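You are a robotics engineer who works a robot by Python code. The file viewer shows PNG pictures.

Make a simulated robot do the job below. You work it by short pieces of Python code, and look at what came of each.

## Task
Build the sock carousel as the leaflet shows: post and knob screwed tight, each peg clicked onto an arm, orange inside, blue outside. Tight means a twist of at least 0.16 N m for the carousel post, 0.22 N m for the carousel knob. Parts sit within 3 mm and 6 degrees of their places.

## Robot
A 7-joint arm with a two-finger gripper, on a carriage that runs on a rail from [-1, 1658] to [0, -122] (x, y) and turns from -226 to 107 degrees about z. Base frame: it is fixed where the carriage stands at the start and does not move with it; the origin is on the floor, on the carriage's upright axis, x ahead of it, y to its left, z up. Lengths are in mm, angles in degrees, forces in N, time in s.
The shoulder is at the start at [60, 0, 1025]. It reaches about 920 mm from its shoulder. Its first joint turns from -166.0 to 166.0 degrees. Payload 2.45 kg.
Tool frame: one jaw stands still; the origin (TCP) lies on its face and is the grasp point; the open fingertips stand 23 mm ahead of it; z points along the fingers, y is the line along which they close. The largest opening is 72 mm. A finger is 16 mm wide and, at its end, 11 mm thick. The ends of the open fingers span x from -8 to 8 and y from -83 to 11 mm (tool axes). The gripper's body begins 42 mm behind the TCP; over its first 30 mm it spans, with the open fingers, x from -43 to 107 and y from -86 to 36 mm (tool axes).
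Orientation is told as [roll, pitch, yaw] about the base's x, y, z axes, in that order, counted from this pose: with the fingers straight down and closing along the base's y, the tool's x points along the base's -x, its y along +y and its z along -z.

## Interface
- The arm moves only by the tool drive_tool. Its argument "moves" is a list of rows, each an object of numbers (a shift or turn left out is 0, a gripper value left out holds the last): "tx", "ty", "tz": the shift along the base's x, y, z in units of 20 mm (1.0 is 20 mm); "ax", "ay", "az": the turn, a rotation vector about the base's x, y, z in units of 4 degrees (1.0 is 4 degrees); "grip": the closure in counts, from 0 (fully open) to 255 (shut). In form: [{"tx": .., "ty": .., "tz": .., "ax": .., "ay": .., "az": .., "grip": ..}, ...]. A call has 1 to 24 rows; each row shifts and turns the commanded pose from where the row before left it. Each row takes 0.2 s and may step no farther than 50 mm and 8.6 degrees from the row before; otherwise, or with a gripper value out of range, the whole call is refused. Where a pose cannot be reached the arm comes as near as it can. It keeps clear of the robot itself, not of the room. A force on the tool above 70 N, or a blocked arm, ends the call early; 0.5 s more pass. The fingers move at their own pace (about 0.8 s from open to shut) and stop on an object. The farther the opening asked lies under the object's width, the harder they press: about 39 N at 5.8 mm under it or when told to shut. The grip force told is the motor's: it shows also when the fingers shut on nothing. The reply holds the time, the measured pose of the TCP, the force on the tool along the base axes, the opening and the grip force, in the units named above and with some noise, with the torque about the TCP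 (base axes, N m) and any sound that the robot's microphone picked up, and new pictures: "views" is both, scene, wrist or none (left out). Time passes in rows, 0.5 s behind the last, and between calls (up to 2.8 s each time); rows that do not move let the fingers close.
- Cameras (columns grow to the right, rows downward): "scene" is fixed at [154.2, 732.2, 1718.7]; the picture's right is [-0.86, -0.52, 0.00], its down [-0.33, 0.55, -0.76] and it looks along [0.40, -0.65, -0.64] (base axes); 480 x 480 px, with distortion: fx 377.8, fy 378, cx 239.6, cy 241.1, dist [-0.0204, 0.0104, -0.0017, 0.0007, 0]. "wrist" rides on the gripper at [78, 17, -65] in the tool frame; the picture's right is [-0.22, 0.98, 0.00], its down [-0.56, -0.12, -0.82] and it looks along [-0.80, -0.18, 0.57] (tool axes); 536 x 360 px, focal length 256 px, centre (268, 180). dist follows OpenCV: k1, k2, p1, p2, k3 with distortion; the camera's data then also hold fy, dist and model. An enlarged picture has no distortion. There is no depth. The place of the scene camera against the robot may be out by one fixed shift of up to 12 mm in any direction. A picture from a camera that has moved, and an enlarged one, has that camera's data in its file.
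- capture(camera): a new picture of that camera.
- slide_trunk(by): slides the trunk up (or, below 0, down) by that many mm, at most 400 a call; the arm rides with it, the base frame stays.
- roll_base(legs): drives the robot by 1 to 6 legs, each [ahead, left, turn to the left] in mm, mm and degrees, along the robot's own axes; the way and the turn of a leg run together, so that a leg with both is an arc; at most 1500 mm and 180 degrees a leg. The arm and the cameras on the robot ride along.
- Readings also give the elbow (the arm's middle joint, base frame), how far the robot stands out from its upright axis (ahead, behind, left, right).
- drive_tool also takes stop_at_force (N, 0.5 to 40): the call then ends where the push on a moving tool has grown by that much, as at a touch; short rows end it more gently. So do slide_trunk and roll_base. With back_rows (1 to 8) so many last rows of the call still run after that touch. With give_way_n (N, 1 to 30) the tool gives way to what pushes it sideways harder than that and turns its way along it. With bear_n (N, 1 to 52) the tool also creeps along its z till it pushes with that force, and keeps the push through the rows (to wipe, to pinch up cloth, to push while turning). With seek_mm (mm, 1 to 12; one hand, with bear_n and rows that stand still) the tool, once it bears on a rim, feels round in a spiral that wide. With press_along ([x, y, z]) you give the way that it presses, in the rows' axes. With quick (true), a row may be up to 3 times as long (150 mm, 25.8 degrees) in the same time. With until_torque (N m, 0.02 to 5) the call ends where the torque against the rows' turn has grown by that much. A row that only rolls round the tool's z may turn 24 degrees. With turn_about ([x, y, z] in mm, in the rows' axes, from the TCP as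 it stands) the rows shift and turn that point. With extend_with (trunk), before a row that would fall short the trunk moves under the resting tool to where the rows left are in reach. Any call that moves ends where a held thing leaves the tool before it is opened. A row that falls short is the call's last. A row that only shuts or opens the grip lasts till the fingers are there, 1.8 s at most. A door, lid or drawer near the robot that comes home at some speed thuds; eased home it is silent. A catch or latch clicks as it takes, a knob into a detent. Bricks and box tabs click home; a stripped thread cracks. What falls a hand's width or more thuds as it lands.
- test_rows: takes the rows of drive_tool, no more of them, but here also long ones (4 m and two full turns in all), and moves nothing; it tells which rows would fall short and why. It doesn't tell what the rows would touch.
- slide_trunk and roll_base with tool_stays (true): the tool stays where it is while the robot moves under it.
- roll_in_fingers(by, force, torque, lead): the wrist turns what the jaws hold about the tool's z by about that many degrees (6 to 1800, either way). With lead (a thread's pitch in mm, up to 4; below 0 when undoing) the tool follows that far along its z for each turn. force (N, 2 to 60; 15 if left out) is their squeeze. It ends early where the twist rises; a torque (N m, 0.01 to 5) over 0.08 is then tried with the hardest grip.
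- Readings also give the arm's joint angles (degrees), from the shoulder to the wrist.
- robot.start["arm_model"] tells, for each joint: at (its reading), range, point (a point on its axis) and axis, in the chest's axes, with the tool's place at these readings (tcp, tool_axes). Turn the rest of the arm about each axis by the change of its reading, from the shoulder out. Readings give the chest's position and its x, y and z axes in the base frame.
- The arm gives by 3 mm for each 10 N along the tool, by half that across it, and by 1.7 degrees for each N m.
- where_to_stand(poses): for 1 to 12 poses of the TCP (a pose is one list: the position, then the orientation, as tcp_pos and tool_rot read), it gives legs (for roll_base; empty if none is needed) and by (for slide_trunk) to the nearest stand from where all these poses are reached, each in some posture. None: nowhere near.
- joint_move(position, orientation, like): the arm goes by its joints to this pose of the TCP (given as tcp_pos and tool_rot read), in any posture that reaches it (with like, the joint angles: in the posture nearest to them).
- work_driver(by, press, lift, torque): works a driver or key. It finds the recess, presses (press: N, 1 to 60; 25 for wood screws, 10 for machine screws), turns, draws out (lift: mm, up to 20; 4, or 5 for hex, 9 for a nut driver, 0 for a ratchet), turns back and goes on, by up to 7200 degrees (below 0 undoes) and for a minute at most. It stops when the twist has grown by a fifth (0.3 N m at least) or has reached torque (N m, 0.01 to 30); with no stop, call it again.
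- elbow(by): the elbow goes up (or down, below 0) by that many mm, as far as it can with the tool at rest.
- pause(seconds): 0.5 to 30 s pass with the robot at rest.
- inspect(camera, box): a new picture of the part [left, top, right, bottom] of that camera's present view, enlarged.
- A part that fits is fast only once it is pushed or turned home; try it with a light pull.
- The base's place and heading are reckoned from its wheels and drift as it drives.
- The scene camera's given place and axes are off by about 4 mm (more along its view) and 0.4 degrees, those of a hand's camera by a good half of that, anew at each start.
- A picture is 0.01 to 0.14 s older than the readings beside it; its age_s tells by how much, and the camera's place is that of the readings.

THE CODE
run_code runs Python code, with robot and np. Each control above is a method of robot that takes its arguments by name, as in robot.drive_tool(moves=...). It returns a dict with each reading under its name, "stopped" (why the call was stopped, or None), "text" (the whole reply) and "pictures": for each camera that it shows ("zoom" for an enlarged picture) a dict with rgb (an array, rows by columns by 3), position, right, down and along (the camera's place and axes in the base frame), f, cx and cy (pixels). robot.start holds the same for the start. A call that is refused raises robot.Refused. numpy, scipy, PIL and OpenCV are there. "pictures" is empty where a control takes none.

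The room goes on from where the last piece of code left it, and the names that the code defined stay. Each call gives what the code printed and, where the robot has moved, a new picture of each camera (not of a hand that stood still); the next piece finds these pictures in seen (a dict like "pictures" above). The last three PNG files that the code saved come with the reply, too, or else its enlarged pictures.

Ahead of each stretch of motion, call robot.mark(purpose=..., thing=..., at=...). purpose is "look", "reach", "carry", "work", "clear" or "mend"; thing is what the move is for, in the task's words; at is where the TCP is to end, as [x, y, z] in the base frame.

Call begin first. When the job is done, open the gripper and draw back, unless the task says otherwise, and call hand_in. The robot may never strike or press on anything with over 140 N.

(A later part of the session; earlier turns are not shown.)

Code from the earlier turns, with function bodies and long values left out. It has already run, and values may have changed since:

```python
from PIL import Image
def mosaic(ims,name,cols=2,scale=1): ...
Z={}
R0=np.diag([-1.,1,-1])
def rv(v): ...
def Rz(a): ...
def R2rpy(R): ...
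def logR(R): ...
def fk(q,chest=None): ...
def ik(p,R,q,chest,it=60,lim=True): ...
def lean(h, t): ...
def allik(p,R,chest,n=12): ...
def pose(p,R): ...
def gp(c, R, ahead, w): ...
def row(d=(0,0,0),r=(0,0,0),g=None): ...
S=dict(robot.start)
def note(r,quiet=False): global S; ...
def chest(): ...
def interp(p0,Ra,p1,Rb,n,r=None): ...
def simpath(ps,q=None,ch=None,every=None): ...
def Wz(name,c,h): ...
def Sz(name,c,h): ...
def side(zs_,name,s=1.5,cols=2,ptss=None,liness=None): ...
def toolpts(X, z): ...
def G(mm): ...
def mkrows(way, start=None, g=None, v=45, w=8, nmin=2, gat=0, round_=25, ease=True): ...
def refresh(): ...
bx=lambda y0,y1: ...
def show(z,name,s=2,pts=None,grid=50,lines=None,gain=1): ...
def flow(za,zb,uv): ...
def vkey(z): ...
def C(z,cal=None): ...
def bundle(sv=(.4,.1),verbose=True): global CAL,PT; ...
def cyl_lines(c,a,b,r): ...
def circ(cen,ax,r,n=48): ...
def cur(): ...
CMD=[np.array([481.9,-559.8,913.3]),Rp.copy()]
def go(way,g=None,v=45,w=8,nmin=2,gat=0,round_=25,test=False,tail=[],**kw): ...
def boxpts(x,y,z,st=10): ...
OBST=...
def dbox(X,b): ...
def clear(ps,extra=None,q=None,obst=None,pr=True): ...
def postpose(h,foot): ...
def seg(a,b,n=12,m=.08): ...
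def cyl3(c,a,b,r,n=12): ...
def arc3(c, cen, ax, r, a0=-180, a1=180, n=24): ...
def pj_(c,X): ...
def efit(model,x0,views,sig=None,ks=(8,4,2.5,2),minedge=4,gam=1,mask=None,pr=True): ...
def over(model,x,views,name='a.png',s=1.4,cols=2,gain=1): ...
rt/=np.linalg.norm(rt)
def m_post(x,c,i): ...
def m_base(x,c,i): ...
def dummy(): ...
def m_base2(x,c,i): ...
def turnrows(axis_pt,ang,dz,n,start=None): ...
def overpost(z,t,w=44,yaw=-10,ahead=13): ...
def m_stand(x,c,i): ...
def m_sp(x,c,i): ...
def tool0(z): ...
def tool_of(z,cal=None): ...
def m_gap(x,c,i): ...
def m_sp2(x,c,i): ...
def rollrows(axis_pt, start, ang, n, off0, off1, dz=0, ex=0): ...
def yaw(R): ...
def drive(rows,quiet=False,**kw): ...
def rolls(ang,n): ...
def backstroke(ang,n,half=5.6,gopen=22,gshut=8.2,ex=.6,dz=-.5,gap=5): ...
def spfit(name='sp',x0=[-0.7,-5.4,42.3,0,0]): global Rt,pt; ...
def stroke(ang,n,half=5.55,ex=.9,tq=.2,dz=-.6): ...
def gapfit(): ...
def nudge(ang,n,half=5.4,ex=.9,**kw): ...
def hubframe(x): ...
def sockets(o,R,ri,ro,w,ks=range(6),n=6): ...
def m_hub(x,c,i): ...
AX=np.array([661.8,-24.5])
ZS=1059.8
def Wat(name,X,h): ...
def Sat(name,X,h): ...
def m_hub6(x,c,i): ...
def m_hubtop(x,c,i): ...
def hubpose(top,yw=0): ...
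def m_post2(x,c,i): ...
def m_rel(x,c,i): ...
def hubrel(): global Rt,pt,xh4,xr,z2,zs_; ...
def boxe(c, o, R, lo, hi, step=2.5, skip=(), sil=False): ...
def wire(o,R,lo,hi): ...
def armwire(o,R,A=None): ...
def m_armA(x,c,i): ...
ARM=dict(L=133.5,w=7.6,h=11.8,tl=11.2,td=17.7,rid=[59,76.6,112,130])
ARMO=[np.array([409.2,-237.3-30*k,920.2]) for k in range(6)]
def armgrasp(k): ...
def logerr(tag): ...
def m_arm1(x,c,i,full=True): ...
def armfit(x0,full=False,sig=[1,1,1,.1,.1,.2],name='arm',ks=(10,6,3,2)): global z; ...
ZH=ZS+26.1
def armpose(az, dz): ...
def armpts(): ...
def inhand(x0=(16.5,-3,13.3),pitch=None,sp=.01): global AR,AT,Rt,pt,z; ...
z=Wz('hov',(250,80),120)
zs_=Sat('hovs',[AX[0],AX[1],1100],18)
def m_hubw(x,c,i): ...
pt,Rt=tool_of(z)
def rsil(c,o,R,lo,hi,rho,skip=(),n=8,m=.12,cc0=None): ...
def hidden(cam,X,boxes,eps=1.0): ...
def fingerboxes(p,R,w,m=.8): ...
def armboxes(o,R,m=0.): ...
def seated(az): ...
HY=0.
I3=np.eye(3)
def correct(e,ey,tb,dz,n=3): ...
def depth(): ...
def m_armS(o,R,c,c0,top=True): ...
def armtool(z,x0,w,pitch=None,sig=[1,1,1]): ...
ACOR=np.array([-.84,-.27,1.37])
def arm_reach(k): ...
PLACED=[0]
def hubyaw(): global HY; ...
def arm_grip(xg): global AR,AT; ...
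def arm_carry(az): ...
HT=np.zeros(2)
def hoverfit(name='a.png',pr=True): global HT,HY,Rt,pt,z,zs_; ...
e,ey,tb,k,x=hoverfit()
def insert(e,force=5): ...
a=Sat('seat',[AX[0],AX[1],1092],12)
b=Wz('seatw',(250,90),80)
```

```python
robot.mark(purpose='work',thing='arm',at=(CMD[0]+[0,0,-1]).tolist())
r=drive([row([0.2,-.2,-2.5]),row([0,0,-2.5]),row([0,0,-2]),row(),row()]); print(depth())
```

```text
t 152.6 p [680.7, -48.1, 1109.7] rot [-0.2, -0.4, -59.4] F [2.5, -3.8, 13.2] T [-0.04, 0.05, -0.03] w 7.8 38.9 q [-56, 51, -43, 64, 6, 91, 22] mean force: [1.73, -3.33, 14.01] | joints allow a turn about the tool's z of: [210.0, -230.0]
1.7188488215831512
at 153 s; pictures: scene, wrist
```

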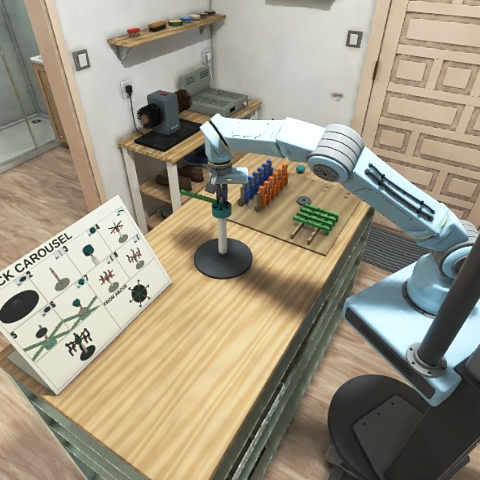

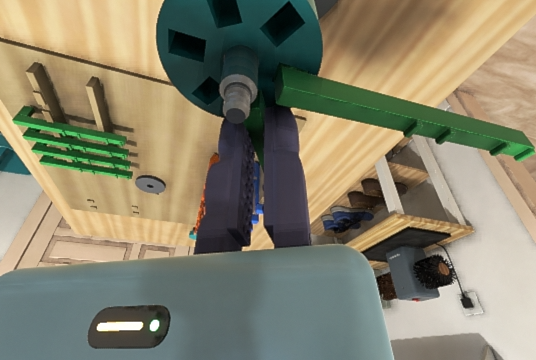

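```python
def arm_reach(k):
    p0,Ra=CMD[0].copy(),CMD[1].copy(); az=yaw(Ra); az=az if az<150 else az-360
    robot.mark(purpose='clear',thing='arm',at=(p0+[0,0,45]).tolist())
    un=max(0,S['force'][2]/2.2-.3)
    r=drive([row([0,0,un]),row(g=G(16)),row(Ra[:,1]*3.5+[0,0,1.5]),row([0,0,12]),row([0,0,24])],quiet=True)
    g_=armgrasp(k)+[.8,.5,.5]; p0=CMD[0].copy()
    way=[(p0+[-20,-20,12],Rz(az*.88)@R0),(np.array([530,-160,1140]),Rz(az*.45)@R0),(g_+[0,4,90],Rz(az*.08)@R0),(g_+[0,4,28],R0)]
    big=abs(az)>100
    rows,ps=mkrows(way,start=CMD,round_=20,w=13 if big else 8)
    rows+=[row([0,0,-11]),row([0,-.3,-8]),row([0,-.4,-5.5]),row([0,-.3,-2.5]),row()]
    robot.mark(purpose='reach',thing='arm',at=g_.tolist())
    r=drive(rows,**(dict(quick=True) if big else {})); logerr('down')
    z=Wz('arm',(250,100),75); pt,Rt=tool_of(z)
    x,_,im=armtool(z,Rt.T@(ARMO[k]-pt)-ACOR,16); Image.fromarray(im).save('a.png'); return x+ACOR
def hubyaw():
    global HY,HT
    zz=Sat('hy',[AX[0],AX[1],1090],12); oh=np.array([AX[0],AX[1],ZH]); up=np.array([0,0,1.])
    bx_=[(oh,I3,[-6.3,-6.3,0],[6.3,6.3,31])]+sum([armboxes(*seated(HY+60*k),m=2) for k in PLACED],[])
    def m(x,c,i):
        o=oh+rt*x[1]+up*x[2]; Rh=rv([x[3],x[4],0])@Rz(x[0]); u=Rh[:,2]
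        return sockets(o,Rh,13,25,4.22,ks=[k for k in range(6) if k not in PLACED])+[arc3(c,o,u,29,-180,180,48),arc3(c,o-u*26.1,u,29,-80,80,20)]+cyl3(c,o-u*2,o-u*24,29,12)
    x=efit(m,[HY,0,0,HT[0],HT[1]],[zz],sig=[10,1,1,3,3],ks=(14,8,4,2),gam=1.5,mask=lambda c,i,U,X:~hidden(c['position'],X,bx_)); HY=x[0]; HT=x[3:5]
xg=arm_reach(2); PLACED=[0,5]; print(xg); hubyaw()
assert abs(xg[0]-16.5)<3 and -9<xg[1]<-3 and abs(xg[2]-13.7)<3
arm_grip(xg); arm_carry(HY-180); e,ey,tb,k,x=hoverfit()
```

```text
t 157.8 p [427.6, -289.1, 934.7] rot [0.1, 0.0, -0.1] F [-0.5, -0.5, -0.9] T [-0.02, 0.01, 0.01] w 15.8 0.1 q [-21, 36, -18, 127, 25, 24, -56] joints allow a turn about the tool's z of: [340.0, -200.0]
   err down [ 0.5   1.41 -0.45  0.15  0.02 -0.13]
fit [18.14 -7.   13.74] n 93 / 108 med 0.33 in 0.96
[17.3  -7.27 15.11]
fit [-1.3  -0.18  0.72  1.76  1.53] n 176 / 188 med 0.19 in 0.98
t 158.6 p [425.0, -293.7, 934.6] rot [0.1, -0.1, -0.1] F [-0.3, 0.0, 0.7] T [0.0, -0.06, -0.01] w 7.7 38.9 q [-20, 36, -17, 127, 25, 23, -57] mean force: [-0.15, 0.06, 0.95] | joints allow a turn about the tool's z of: [340.0, -200.0]
fit [17.13 -2.79 12.32] n 87 / 108 med 0.21 in 0.86
in hand [16.29 -3.06 13.69]
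rows 21 clear of arms 20 post 8 pegs 111
t 162.9 p [631.9, -24.4, 1132.9] rot [0.1, 0.0, 178.9] F [-0.1, 0.1, -0.4] T [-0.01, -0.02, -0.01] w 7.7 39.3 q [-75, 62, -83, 75, 25, 111, 119] joints allow a turn about the tool's z of: [90.0, -350.0]
   err hover [-0.72  1.94 -1.88 -0.1  -0.07  0.19]
fit [-0.07 -0.22  0.21 -1.36 -0.23  0.06 -0.26 -0.36  0.66  1.44  1.58] n 315 / 560 med 0.2 in 0.93
socket 3 hub yaw -1.36 hub tilt [1.44 1.58] tenon-socket [-0.85  2.17  2.12] radial/tang [ 0.9  -2.15] yaw err 0.26 tilt [-0.1  -0.07]
at 163 s; pictures: scene, wrist, a.png
```

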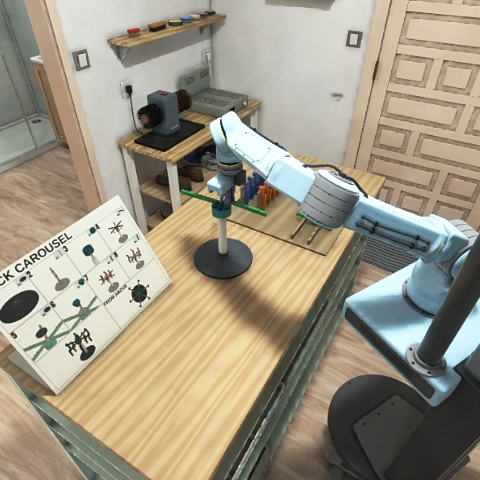

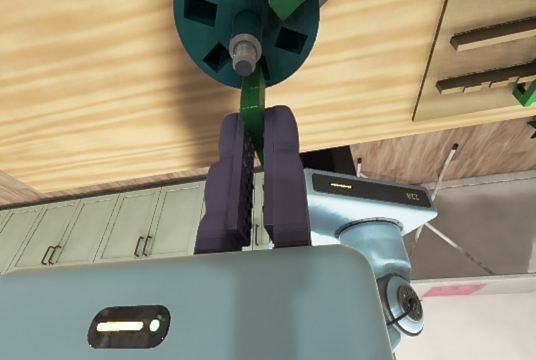

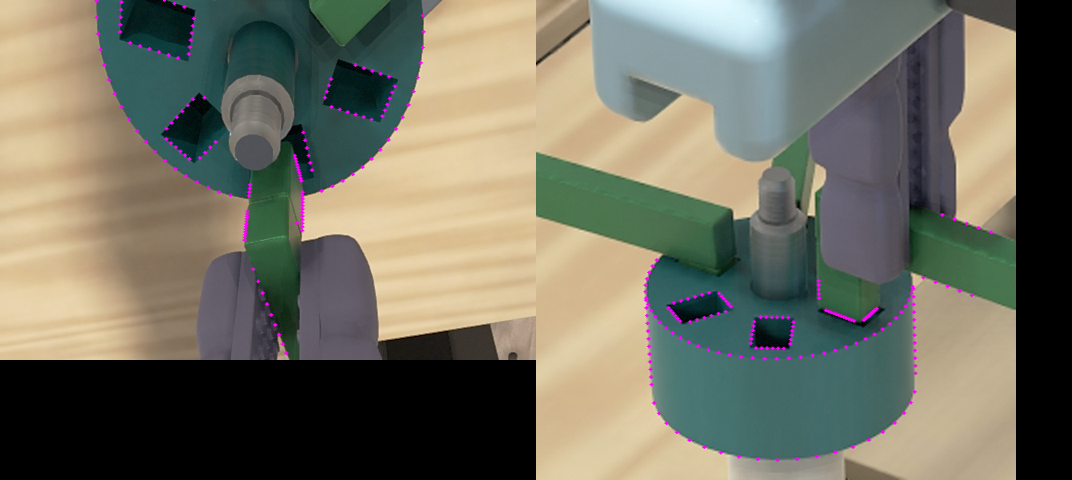

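```python
def finish_arm():
    global e,ey,tb,k,x
    for it in range(2):
        if np.hypot(e[0],e[1])<(1.0 if it==0 else 1.5) and abs(ey)<1.2: break
        r=correct(e,ey,tb,min(0,2.0-e[2])); e,ey,tb,k,x=hoverfit(pr=False)
    left=insert(e)
    a=Sat('seat',[AX[0],AX[1],1092],12); b=Wz('seatw',(250,90),80); side([a,b],'a.png',.8)
    return left
left=finish_arm()
```

```text
socket 3 hub yaw -1.44 hub tilt [1.48 1.54] tenon-socket [ 0.33 -1.45  3.13] radial/tang [-0.37  1.44] yaw err -0.15 tilt [-0.09 -0.03]
t 167.3 p [633.2, -26.4, 1111.6] rot [0.0, 0.0, 178.5] F [0.0, 0.9, 0.8] T [0.03, -0.02, 0.02] w 7.7 38.9 q [-75, 64, -83, 77, 28, 109, 119] joints allow a turn about the tool's z of: [90.0, -360.0] | stopped in row 14: the force on the tool changed by as much as was asked; the commanded pose now lies on the row's line, as far along as the tool got
left to go -0.37 depth 0.23
at 167 s; pictures: scene, wrist, a.png
```

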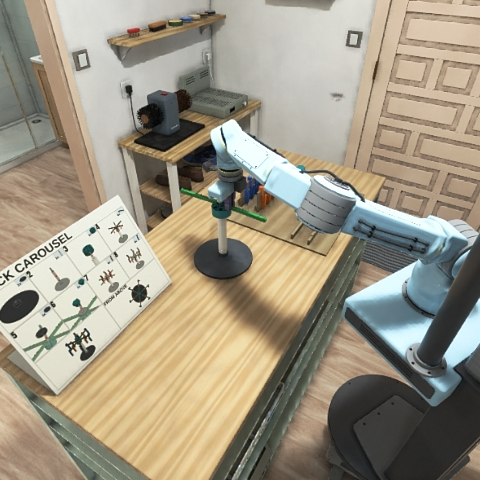

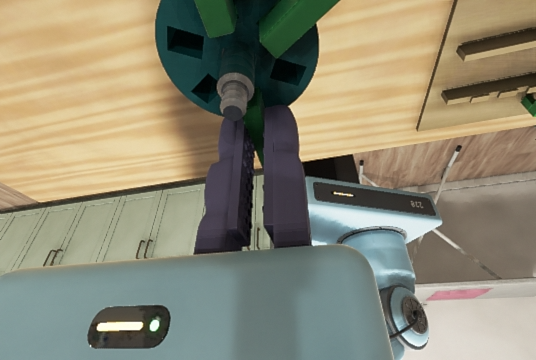

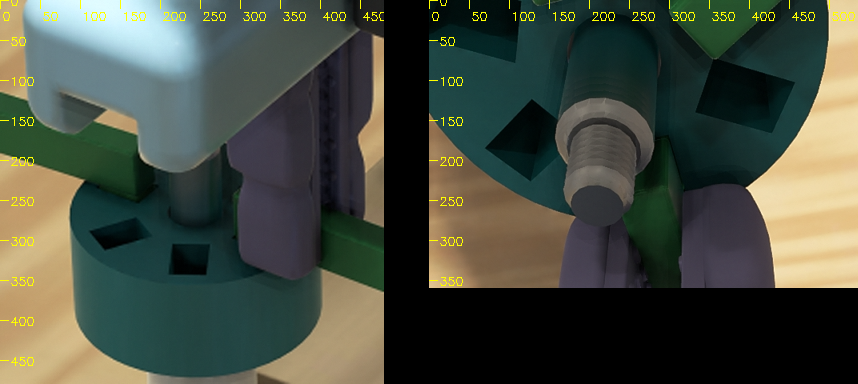

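```python
xg=arm_reach(3); PLACED=[0,5,3]; print(xg); hubyaw()
assert abs(xg[0]-16.5)<3 and -9<xg[1]<-2.5 and abs(xg[2]-13.7)<3
arm_grip(xg); arm_carry(HY+120); e,ey,tb,k,x=hoverfit()
```

```text
t 173.3 p [427.3, -321.1, 936.5] rot [-0.2, 0.1, -0.1] F [-0.1, -0.5, 0.2] T [-0.02, -0.03, -0.03] w 15.5 0.0 q [-18, 38, -20, 124, 24, 26, -61] joints allow a turn about the tool's z of: [340.0, -190.0]
   err down [ 0.95 -1.12  0.89 -0.06  0.13 -0.09]
fit [18.67 -5.21 14.61] n 93 / 108 med 0.3 in 0.94
[17.83 -5.48 15.98]
fit [-1.24 -0.18  0.21  0.29  0.11] n 111 / 164 med 0.24 in 0.99
t 174.2 p [427.5, -324.0, 934.0] rot [-0.3, 0.1, -0.1] F [0.6, -0.3, 1.3] T [-0.04, -0.03, 0.02] w 7.9 39.1 q [-18, 38, -19, 124, 25, 26, -61] mean force: [-0.25, -0.57, 1.68] | joints allow a turn about the tool's z of: [340.0, -190.0]
fit [18.03 -2.93 13.27] n 87 / 108 med 0.23 in 0.9
in hand [17.19 -3.2  14.64]
rows 18 clear of arms 7 post 7 pegs 111
t 177.9 p [643.3, -0.7, 1132.6] rot [0.2, 0.2, 118.7] F [0.0, -0.6, 0.0] T [0.0, 0.01, -0.01] w 7.9 39.1 q [-41, 40, 2, 69, -25, 84, -128] joints allow a turn about the tool's z of: [360.0, -50.0]
   err hover [-0.76 -1.39 -1.89 -0.14  0.21 -0.04]
fit [-0.02 -0.42 -0.38 -1.36 -0.08 -0.11 -0.01 -0.44  0.49  0.24  0.2 ] n 217 / 512 med 0.2 in 0.94
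socket 2 hub yaw -1.36 hub tilt [0.24 0.2 ] tenon-socket [-1.03 -1.22  3.36] radial/tang [-0.57  1.49] yaw err 0.07 tilt [-0.14  0.21]
at 178 s; pictures: scene, wrist, a.png
```

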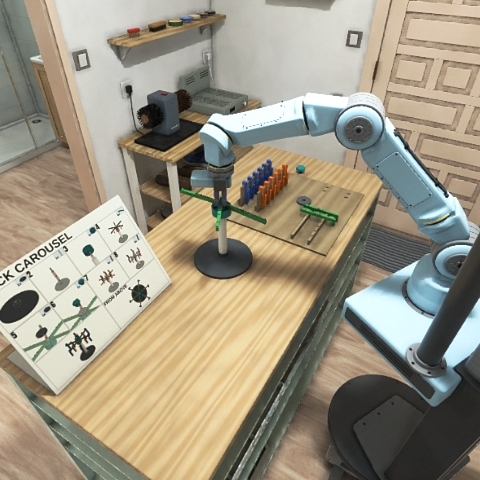

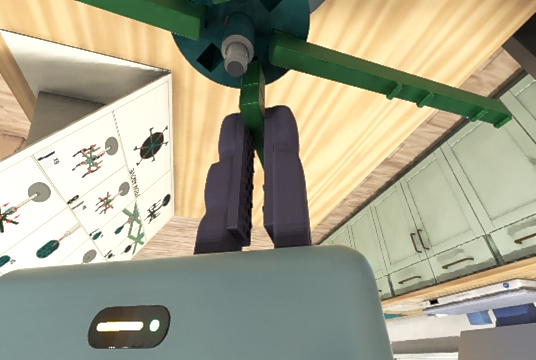

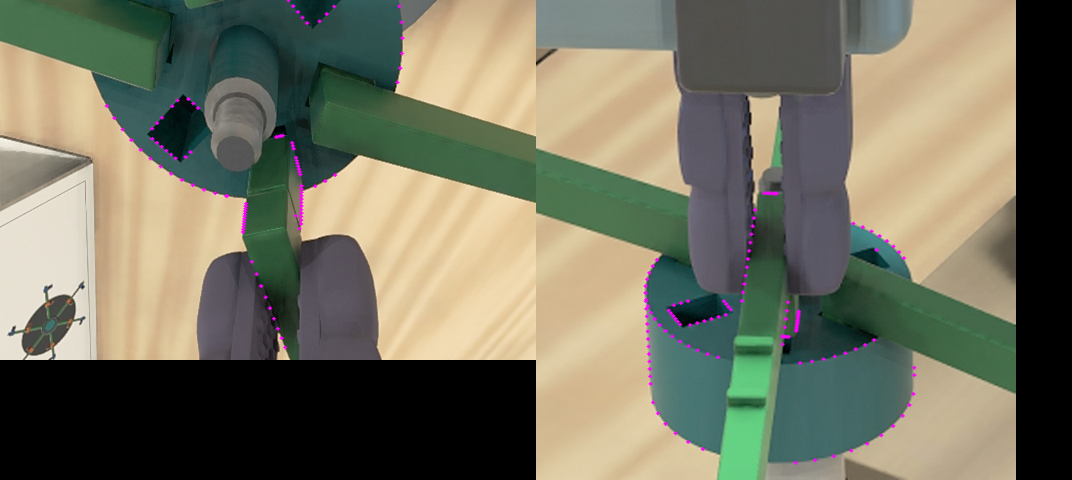

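```python
def finish_arm():
    global e,ey,tb,k,x
    for it in range(2):
        if np.hypot(e[0],e[1])<(0.7 if it==0 else 1.5) and abs(ey)<1.2: break
        r=correct(e*.75,ey*.7,tb,min(0,2.2-e[2])); e,ey,tb,k,x=hoverfit(pr=False)
    left=insert(e)
    a=Sat('seat',[AX[0],AX[1],1092],12); b=Wz('seatw',(250,90),80); side([a,b],'a.png',.8)
    return left
left=finish_arm()
```

```text
socket 2 hub yaw -1.27 hub tilt [0.19 0.19] tenon-socket [ 0.95 -0.17  3.56] radial/tang [-0.61 -0.76] yaw err 0.02 tilt [-0.11  0.14]
t 182.5 p [643.2, 2.0, 1110.9] rot [0.2, 0.3, 118.7] F [0.8, -0.5, 1.0] T [-0.01, 0.0, 0.01] w 7.9 38.6 q [-42, 41, 0, 72, -23, 80, -127] joints allow a turn about the tool's z of: [360.0, -60.0] | stopped in row 14: the force on the tool changed by as much as was asked; the commanded pose now lies on the row's line, as far along as the tool got
left to go -0.59 depth 0.73
at 182 s; pictures: scene, wrist, a.png
```

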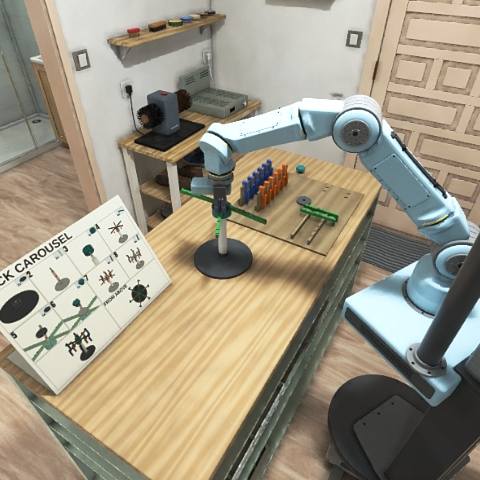

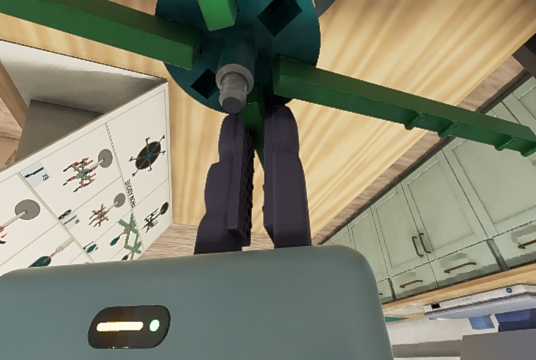

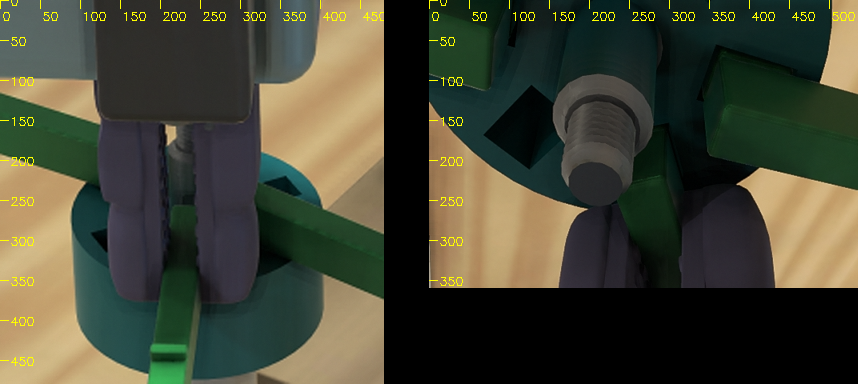

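```python
xg=arm_reach(4); PLACED=[0,5,3,2]; print(xg); hubyaw()
assert abs(xg[0]-16.5)<3 and -9<xg[1]<-2.5 and abs(xg[2]-13.7)<3.5
arm_grip(xg); arm_carry(HY-120); e,ey,tb,k,x=hoverfit()
```

```text
t 187.6 p [427.9, -351.3, 935.1] rot [-0.3, -0.1, -0.2] F [0.3, -0.2, 0.1] T [0.01, -0.04, 0.0] w 15.9 0.1 q [-16, 39, -21, 122, 26, 28, -66] joints allow a turn about the tool's z of: [340.0, -190.0]
   err down [ 1.05 -1.   -0.39 -0.2  -0.07 -0.2 ]
fit [18.52 -5.86 13.06] n 91 / 108 med 0.26 in 0.92
[17.68 -6.13 14.43]
fit [-1.98 -0.11 -0.28  0.08 -0.01] n 78 / 140 med 0.24 in 0.99
t 188.5 p [426.8, -352.4, 933.8] rot [-0.3, -0.2, -0.2] F [-0.2, -0.2, 2.0] T [0.0, -0.04, 0.0] w 8.0 38.7 q [-15, 39, -21, 122, 26, 28, -66] mean force: [-0.39, -0.26, 1.15] | joints allow a turn about the tool's z of: [340.0, -190.0]
fit [17.72 -2.92 12.74] n 90 / 108 med 0.3 in 0.9
in hand [16.88 -3.19 14.11]
rows 18 clear of arms 7 post 7 pegs 107
t 192.3 p [648.8, -49.7, 1134.4] rot [-0.4, -0.2, -122.0] F [0.1, 0.1, 0.0] T [-0.01, -0.01, 0.01] w 8.0 38.3 q [-67, 54, -66, 71, 17, 100, 70] joints allow a turn about the tool's z of: [150.0, -290.0]
   err hover [-0.54  0.94 -0.84  0.14  0.32 -0.09]
fit [-0.27  0.37 -0.31 -1.86  0.21  0.04  0.02 -0.18  0.61 -0.19  0.02] n 189 / 452 med 0.22 in 0.93
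socket 4 hub yaw -1.86 hub tilt [-0.19  0.02] tenon-socket [-0.32  0.73  4.45] radial/tang [-0.45 -0.66] yaw err -0.22 tilt [0.14 0.32]
at 192 s; pictures: scene, wrist, a.png
```

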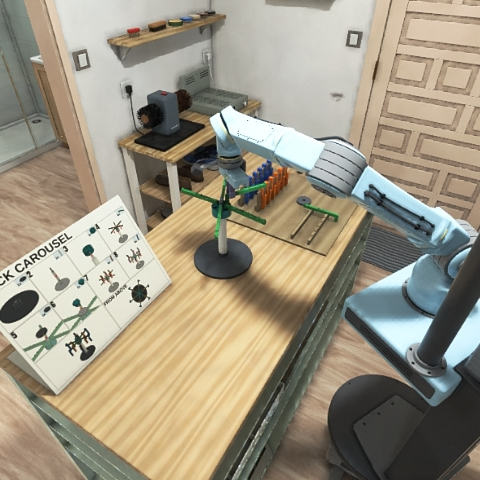

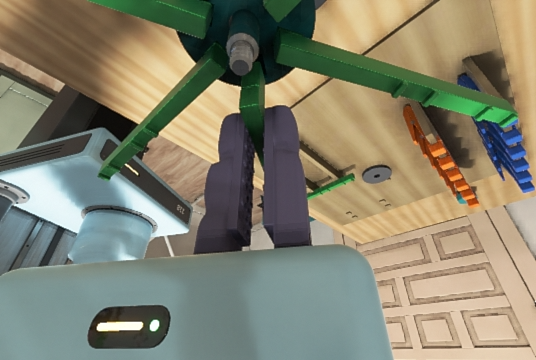

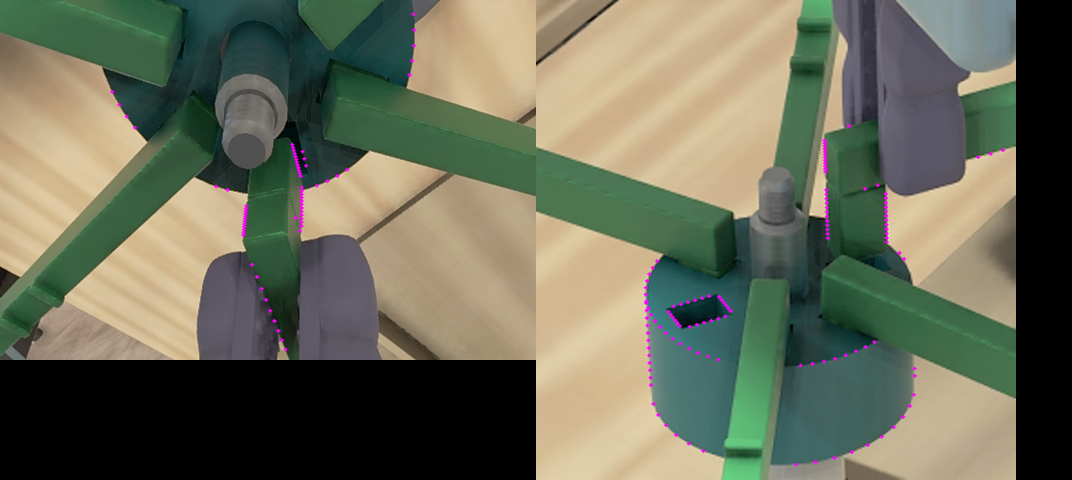

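```python
Wz('pegend',(475,135),61); Wz('pegend2',(470,170),60); Wz('wash5',(377,175),40)
left=finish_arm()
side([Z['pegend'],Z['pegend2']],'b.png',1.5)
```

```text
socket 4 hub yaw -1.79 hub tilt [-0.07  0.07] tenon-socket [ 1.21 -0.16  1.83] radial/tang [-0.5   1.11] yaw err -0.24 tilt [0.13 0.35]
t 196.6 p [648.8, -50.4, 1111.7] rot [-0.4, -0.2, -122.0] F [0.0, -1.1, 0.1] T [0.0, -0.04, 0.01] w 8.0 38.8 q [-68, 55, -65, 73, 20, 97, 70] joints allow a turn about the tool's z of: [150.0, -290.0] | stopped in row 14: the force on the tool changed by as much as was asked; the commanded pose now lies on the row's line, as far along as the tool got
left to go -0.32 depth 0.5
at 197 s; pictures: scene, wrist, a.png, b.png
```

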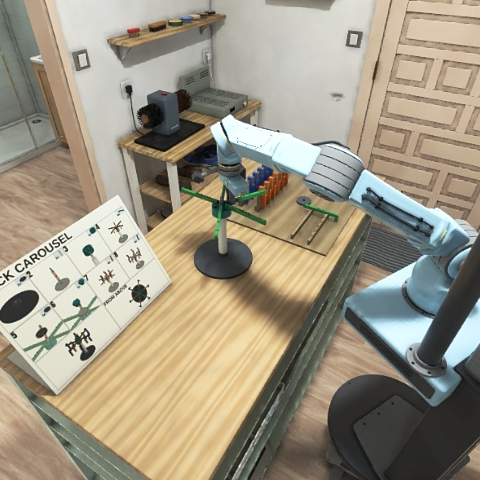

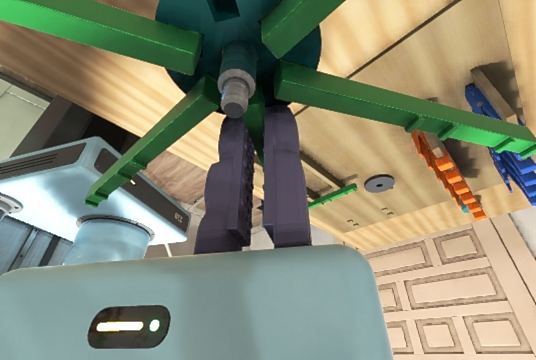

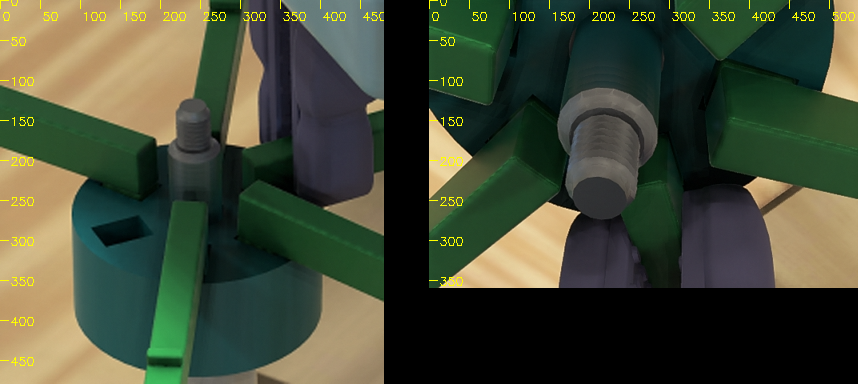

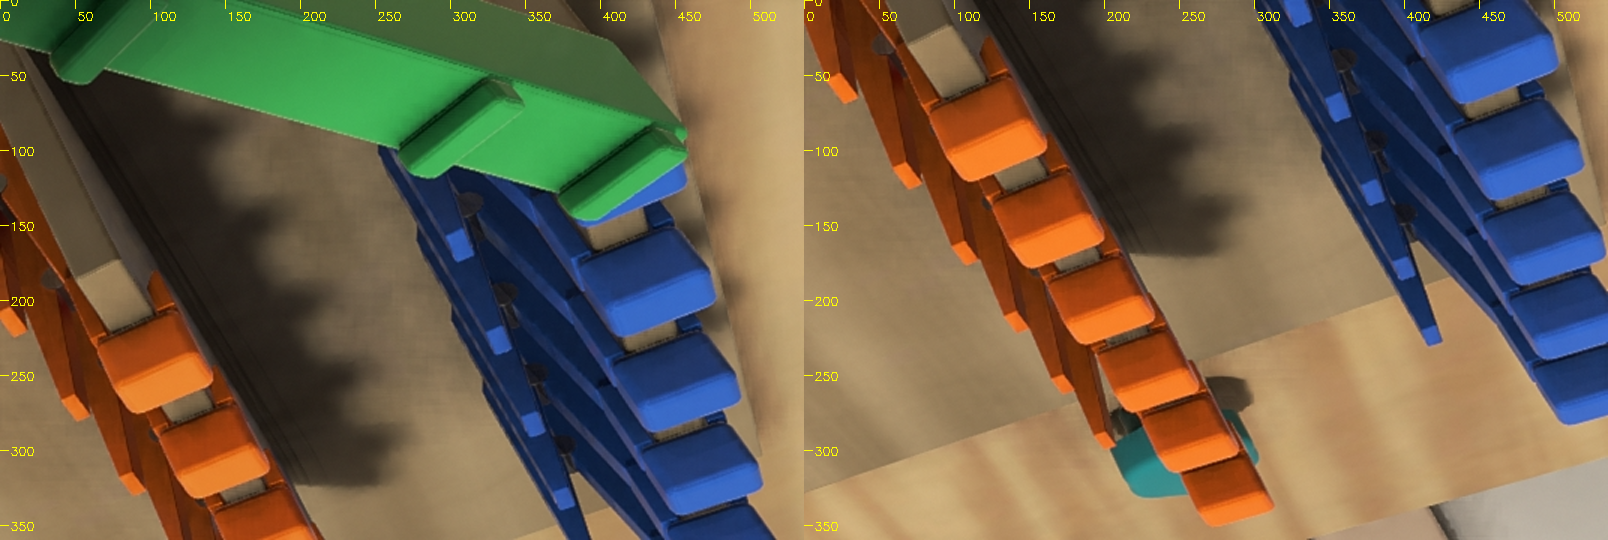

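```python
xg=arm_reach(5); PLACED=[0,5,3,2,4]; print(xg); hubyaw()
assert abs(xg[0]-16.5)<3 and -9<xg[1]<-2.5 and abs(xg[2]-13.7)<3.5
Wz('wash6',(120,200),90); Wz('knob6',(130,250),90)
arm_grip(xg); arm_carry(HY+60); e,ey,tb,k,x=hoverfit()
```

```text
t 202.2 p [427.9, -379.2, 935.3] rot [0.1, 0.0, -0.1] F [0.6, -0.9, -0.3] T [-0.02, 0.0, 0.01] w 15.5 0.0 q [-13, 40, -22, 119, 25, 31, -70] joints allow a turn about the tool's z of: [340.0, -180.0]
   err down [ 1.06  0.01 -0.44  0.11 -0.05 -0.06]
fit [19.03 -6.65 13.25] n 95 / 108 med 0.23 in 0.93
[18.19 -6.92 14.62]
fit [-4.48 -0.21 -0.15 -0.25 -0.12] n 71 / 116 med 0.16 in 0.99
t 203.1 p [426.7, -383.5, 934.4] rot [0.0, -0.1, -0.1] F [-0.3, -0.9, 2.3] T [-0.02, -0.04, 0.02] w 8.2 39.3 q [-12, 40, -22, 119, 25, 31, -70] mean force: [0.03, -0.83, 1.92] | joints allow a turn about the tool's z of: [340.0, -180.0]
fit [17.9  -2.88 13.5 ] n 90 / 108 med 0.28 in 0.88
in hand [17.06 -3.15 14.87]
rows 19 clear of arms 7 post 6 pegs 99
t 207.0 p [678.5, 2.7, 1134.4] rot [0.2, 0.1, 55.5] F [0.0, 0.1, 0.3] T [-0.01, 0.04, 0.0] w 8.2 39.1 q [-48, 47, -15, 58, -16, 92, -76] joints allow a turn about the tool's z of: [320.0, -110.0]
   err hover [ 1.49  0.57 -0.92 -0.06  0.32 -0.01]
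fit [-0.42  0.53 -0.69 -4.57 -0.28 -0.27 -0.05 -0.24  1.14 -0.16  0.09] n 192 / 416 med 0.23 in 0.88
socket 1 hub yaw -4.57 hub tilt [-0.16  0.09] tenon-socket [ 1.37 -0.25  4.82] radial/tang [ 0.57 -1.27] yaw err 0.09 tilt [-0.06  0.32]
at 207 s; pictures: scene, wrist, a.png
```

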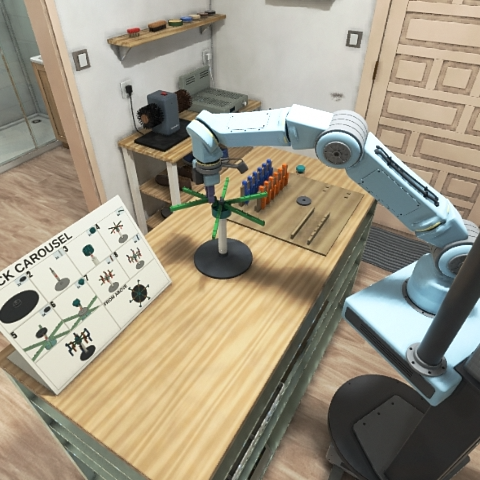

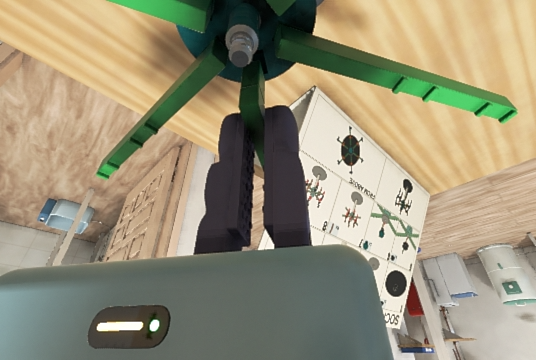

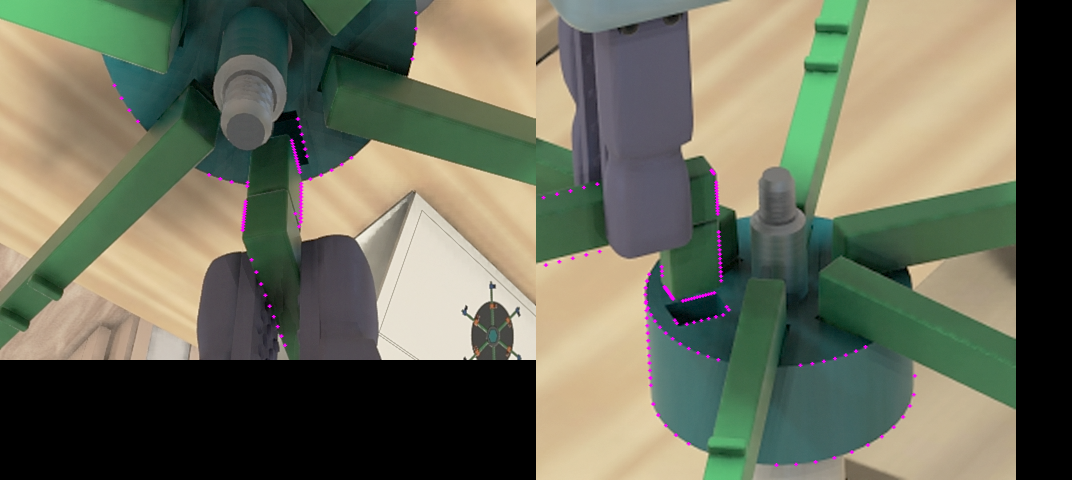

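```python
left=finish_arm()
def m_wash(x,c,i):
    o=np.array(x[:3])+(np.array(x[6+3*(i-1):9+3*(i-1)]) if i and len(x)>6 else 0); up=np.array([0,0,1.])
    return [arc3(c,o-up*.3,up,x[3]-.3,95,265,24),arc3(c,o,up,x[4],-175,175,24),arc3(c,o-up*x[5],up,x[3],-60,60,16)]
Sz('swash2',(303,200),12); vs=[Z['swash2'],Z['2wash']]
xw=efit(m_wash,list(PT['wash'])+[28,5,8],vs,ks=(10,6,3,2),gam=1.3); over(m_wash,xw,vs,'b.png',s=1.1)
```

```text
socket 1 hub yaw -4.29 hub tilt [-0.48 -0.19] tenon-socket [ 0.65 -0.8   3.09] radial/tang [-0.29 -0.98] yaw err -0.25 tilt [-0.05  0.33]
t 211.5 p [676.6, 5.3, 1110.3] rot [0.2, 0.1, 55.5] F [0.2, -0.4, 0.4] T [-0.02, 0.01, -0.01] w 8.2 39.4 q [-48, 47, -14, 61, -14, 87, -74] joints allow a turn about the tool's z of: [320.0, -110.0] | stopped in row 14: the force on the tool changed by as much as was asked; the commanded pose now lies on the row's line, as far along as the tool got
left to go -0.49 depth 1.75
fit [ 565.46 -445.1   896.06   28.08    6.33    7.87] n 118 / 128 med 0.61 in 0.6
at 211 s; pictures: scene, wrist, a.png, b.png
```

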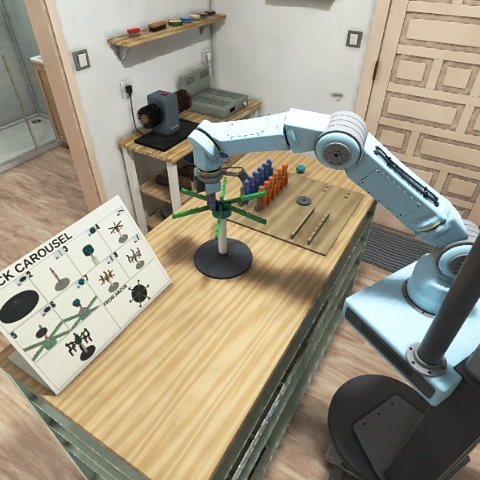

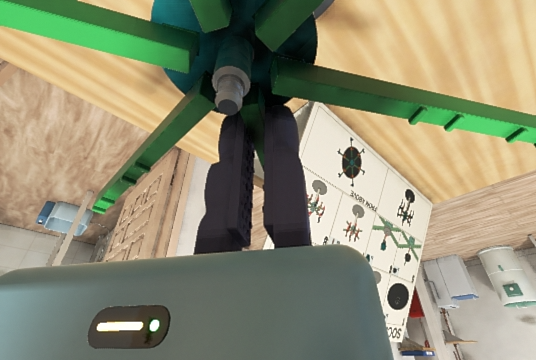

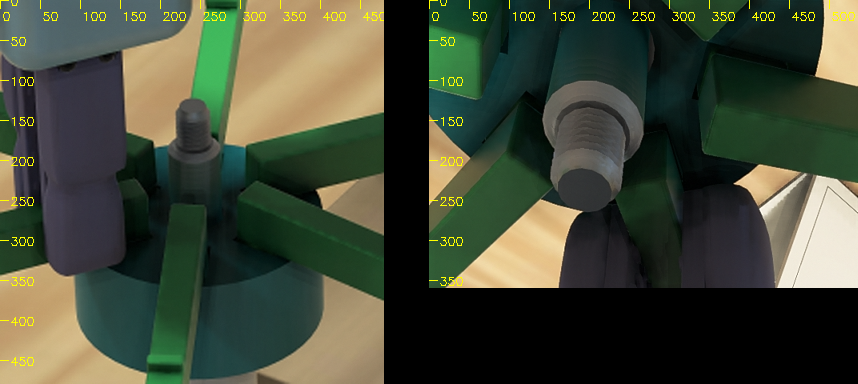

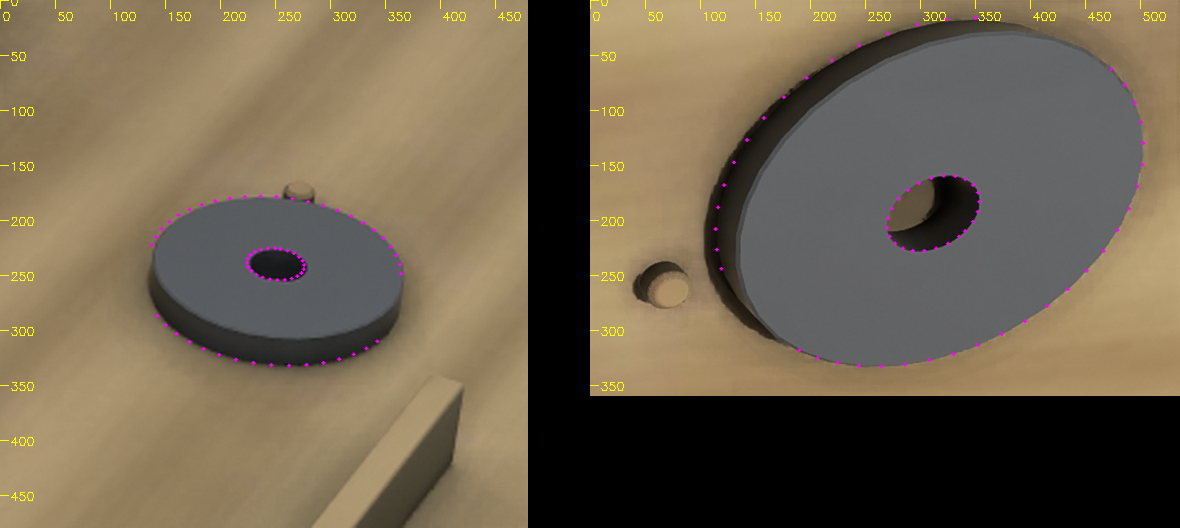

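```python
PLACED=[0,1,2,3,4,5]
p0,Ra=CMD[0].copy(),CMD[1].copy()
robot.mark(purpose='clear',thing='arm',at=(p0+[0,0,45]).tolist())
r=drive([row(g=G(16)),row(Ra[:,1]*3.5+[0,0,1.5]),row([0,0,12]),row([0,0,24])],quiet=True)
Rw=Rz(-25)@R0; ow=np.array(xw[:3]); gw=gp(ow,Rw,17.2,55.5); p0=CMD[0].copy()
way=[(p0+[-10,-25,10],Rz(48)@R0),(np.array([600,-220,1140]),Rz(10)@R0),(gw+Rw[:,1]*7+[0,0,85],Rz(-22)@R0),(gw+Rw[:,1]*7+[0,0,36],Rw)]
rows,ps=mkrows(way,start=CMD,round_=20); rows[3]['grip']=0; clear(ps)
rows+=[row([0,0,-11]),row([0,0,-8]),row([0,0,-5]),row()]
robot.mark(purpose='reach',thing='washer',at=gw.tolist())
r=drive(rows); logerr('pre')
def m_wash1(x,c,i):
    o=np.array(x[:3]); R=rv([x[3],x[4],0]) if len(x)>3 else I3; up=R[:,2]
    return [arc3(c,o-up*.3,up,27.75,95,265,30),arc3(c,o,up,6.33,-175,175,30),arc3(c,o-up*7.7,up,27.8,-55,55,16)]
z=Wz('wash',(200,130),150); pt,Rt=tool_of(z); fb=fingerboxes(pt,Rt,72,1.5)[:5]
x=efit(m_wash1,ow,[z],sig=[1,1,1],ks=(10,6,3,2),gam=1.3,mask=lambda c,i,U,X:~hidden(c['position'],X,fb)); over(m_wash1,x,[z],s=1.2,cols=1); print(Rt.T@(x-pt))
```

```text
{('body', 'orange'): 33} [-19.  54. -30.  85.  17.  58. -41.]
t 216.7 p [581.5, -414.4, 924.6] rot [-0.1, 0.1, -24.8] F [0.4, 0.1, -0.1] T [-0.03, -0.06, -0.01] w 71.6 0.0 q [-18, 56, -30, 85, 19, 55, -41] joints allow a turn about the tool's z of: [290.0, -180.0]
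   err pre [ 0.35 -0.6  -0.91  0.02  0.13  0.23]
fit [ 565.73 -445.48  895.39] n 70 / 76 med 0.23 in 1.0
[  0.23 -34.56  28.98]
at 217 s; pictures: scene, wrist, a.png
```

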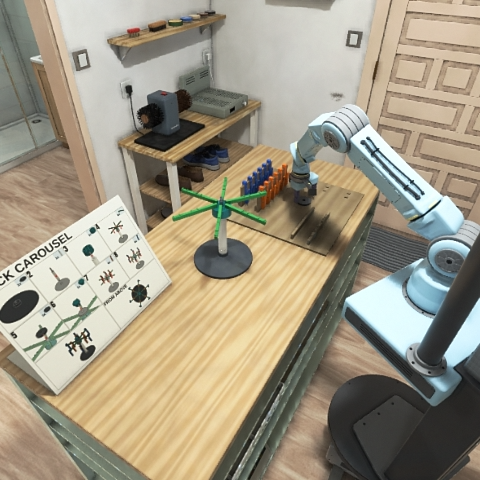

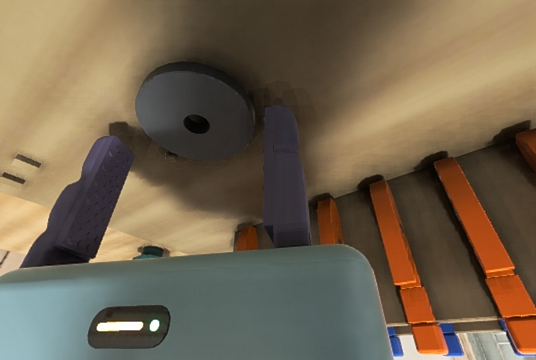

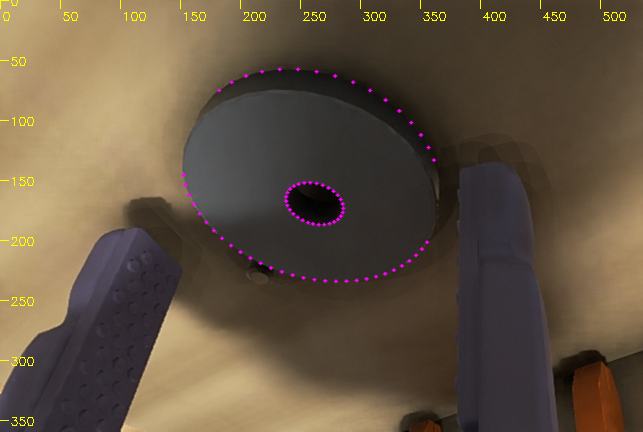

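```python
Wz('pegfront',(445,270),91)
d=Rt.T@(x-pt)
r=drive([row([0,0,-5]),row(Rw@[d[0],-1.5,0]+[0,0,-4]),row(Rw@[0,-2.5,0]+[0,0,-(d[2]-17.3-9)]),row(Rw@[0,d[1]+27.4+4,0]),row(g=255),row()])
def washin():
    global z,pt,Rt,WT,WR
    z=Wz('wash',(200,150),130); pt,Rt=tool_of(z); fb=fingerboxes(pt,Rt,55,1.5)[:5]
    x=efit(m_wash1,list(pt+Rt@[0,-27.3,17.3])+[0,0],[z],sig=[1,1,1,.5,.5],ks=(10,6,3,2),gam=1.3,mask=lambda c,i,U,X:~hidden(c['position'],X,fb)); over(m_wash1,x,[z],s=1.2,cols=1)
    WT=Rt.T@(x[:3]-pt); WR=Rt.T@rv([x[3],x[4],0])@Rz(yaw(Rt)); print(WT,np.degrees(WR[:2,2]))
washin()
```

```text
t 218.7 p [575.3, -420.4, 913.9] rot [-0.3, 0.0, -25.1] F [0.7, -0.2, 0.4] T [0.01, 0.03, -0.03] w 53.9 38.5 q [-18, 57, -29, 86, 20, 54, -41] mean force: [0.05, -0.04, 0.27] | joints allow a turn about the tool's z of: [290.0, -180.0]
fit [ 564.97 -445.57  895.92   -0.06   -0.08] n 59 / 76 med 0.16 in 0.98
[ -1.66 -26.59  18.18] [ 0.07 -0.25]
at 219 s; pictures: scene, wrist, a.png
```

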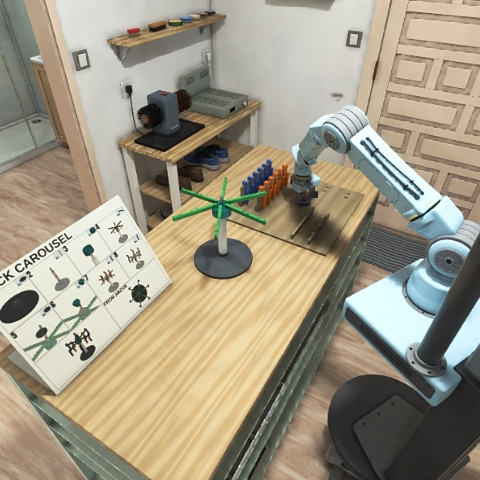

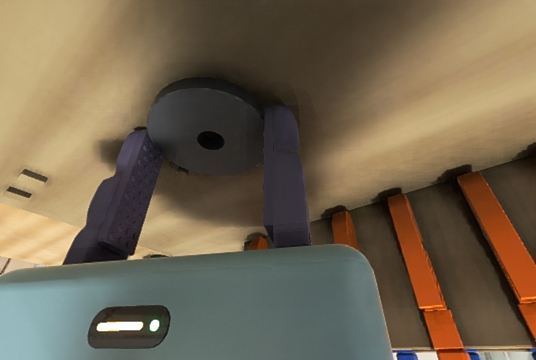

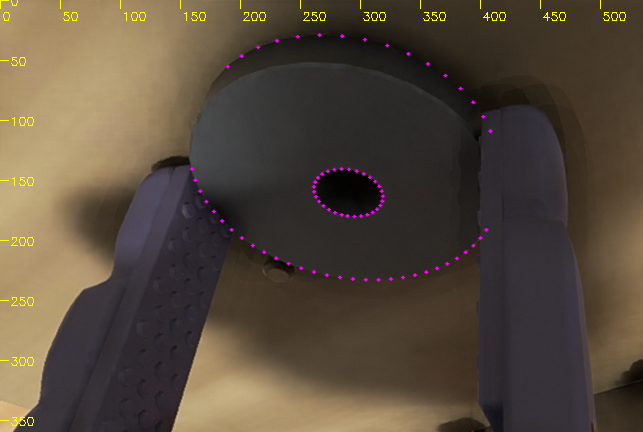

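```python
def washpose(top,yw):
    R=Rz(yw)@WR.T; return np.array(top,float)-R@WT,R
pf,Rf=washpose([AX[0],AX[1],1115.6+6+8],HY); p0=CMD[0].copy()
way=[(p0+[0,0,50],CMD[1]),(np.array([590,-290,1140]),Rz(-15)@R0),(pf+[-15,-60,30],Rf),(pf+[0,0,20],Rf),(pf+[0,0,8],Rf)]
rows,ps=mkrows(way,start=CMD,round_=20); rows+=[row([0,0,-4]),row([0,0,-2.5]),row([0,0,-1.5]),row()]
OBC={'car':([AX[0]-147,AX[1]-147,1000],[AX[0]+147,AX[1]+147,1100])}
clear(ps[2:],circ(WT+[0,0,8],[0,0,1],40),obst={**OBST,**OBC})
robot.mark(purpose='carry',thing='washer',at=pf.tolist())
r=drive(rows); logerr('hover')
z=Wz('wh',(215,110),120); zs_=Sat('whs',[AX[0],AX[1],1112],14); pt,Rt=tool_of(z)
def m_spin(o,c):
    up=np.array([0,0,1.]); return cyl3(c,o+up*(-15),o+up*(-1.5),5.95,10)+cyl3(c,o+up*1.5,o+up*6.5,3.9,6)+[arc3(c,o-up*.9,up,5.95,-70,70,10)]
Ls=[np.concatenate(m_wash1(list(pt+Rt@WT)+[0,0],C(v),0)+m_spin(np.array([AX[0],AX[1],ZS+47]),C(v))) for v in (z,zs_)]
side([z,zs_],'a.png',1.4,ptss=[pj_(C(v),L) for v,L in zip((z,zs_),Ls)])
```

```text
{('held', 'orange'): 52, ('held', 'car'): 29} [-56.  45. -30.  61.  -7.  94. -23.]
t 222.6 p [661.5, -0.0, 1148.2] rot [-0.6, 0.1, -4.6] F [-0.2, 0.4, -0.7] T [-0.01, -0.04, -0.03] w 53.9 38.0 q [-56, 45, -29, 62, -7, 92, -21] joints allow a turn about the tool's z of: [260.0, -170.0]
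   err hover [-0.22 -2.28  0.34 -0.36 -0.03 -0.3 ]
at 223 s; pictures: scene, wrist, a.png
```

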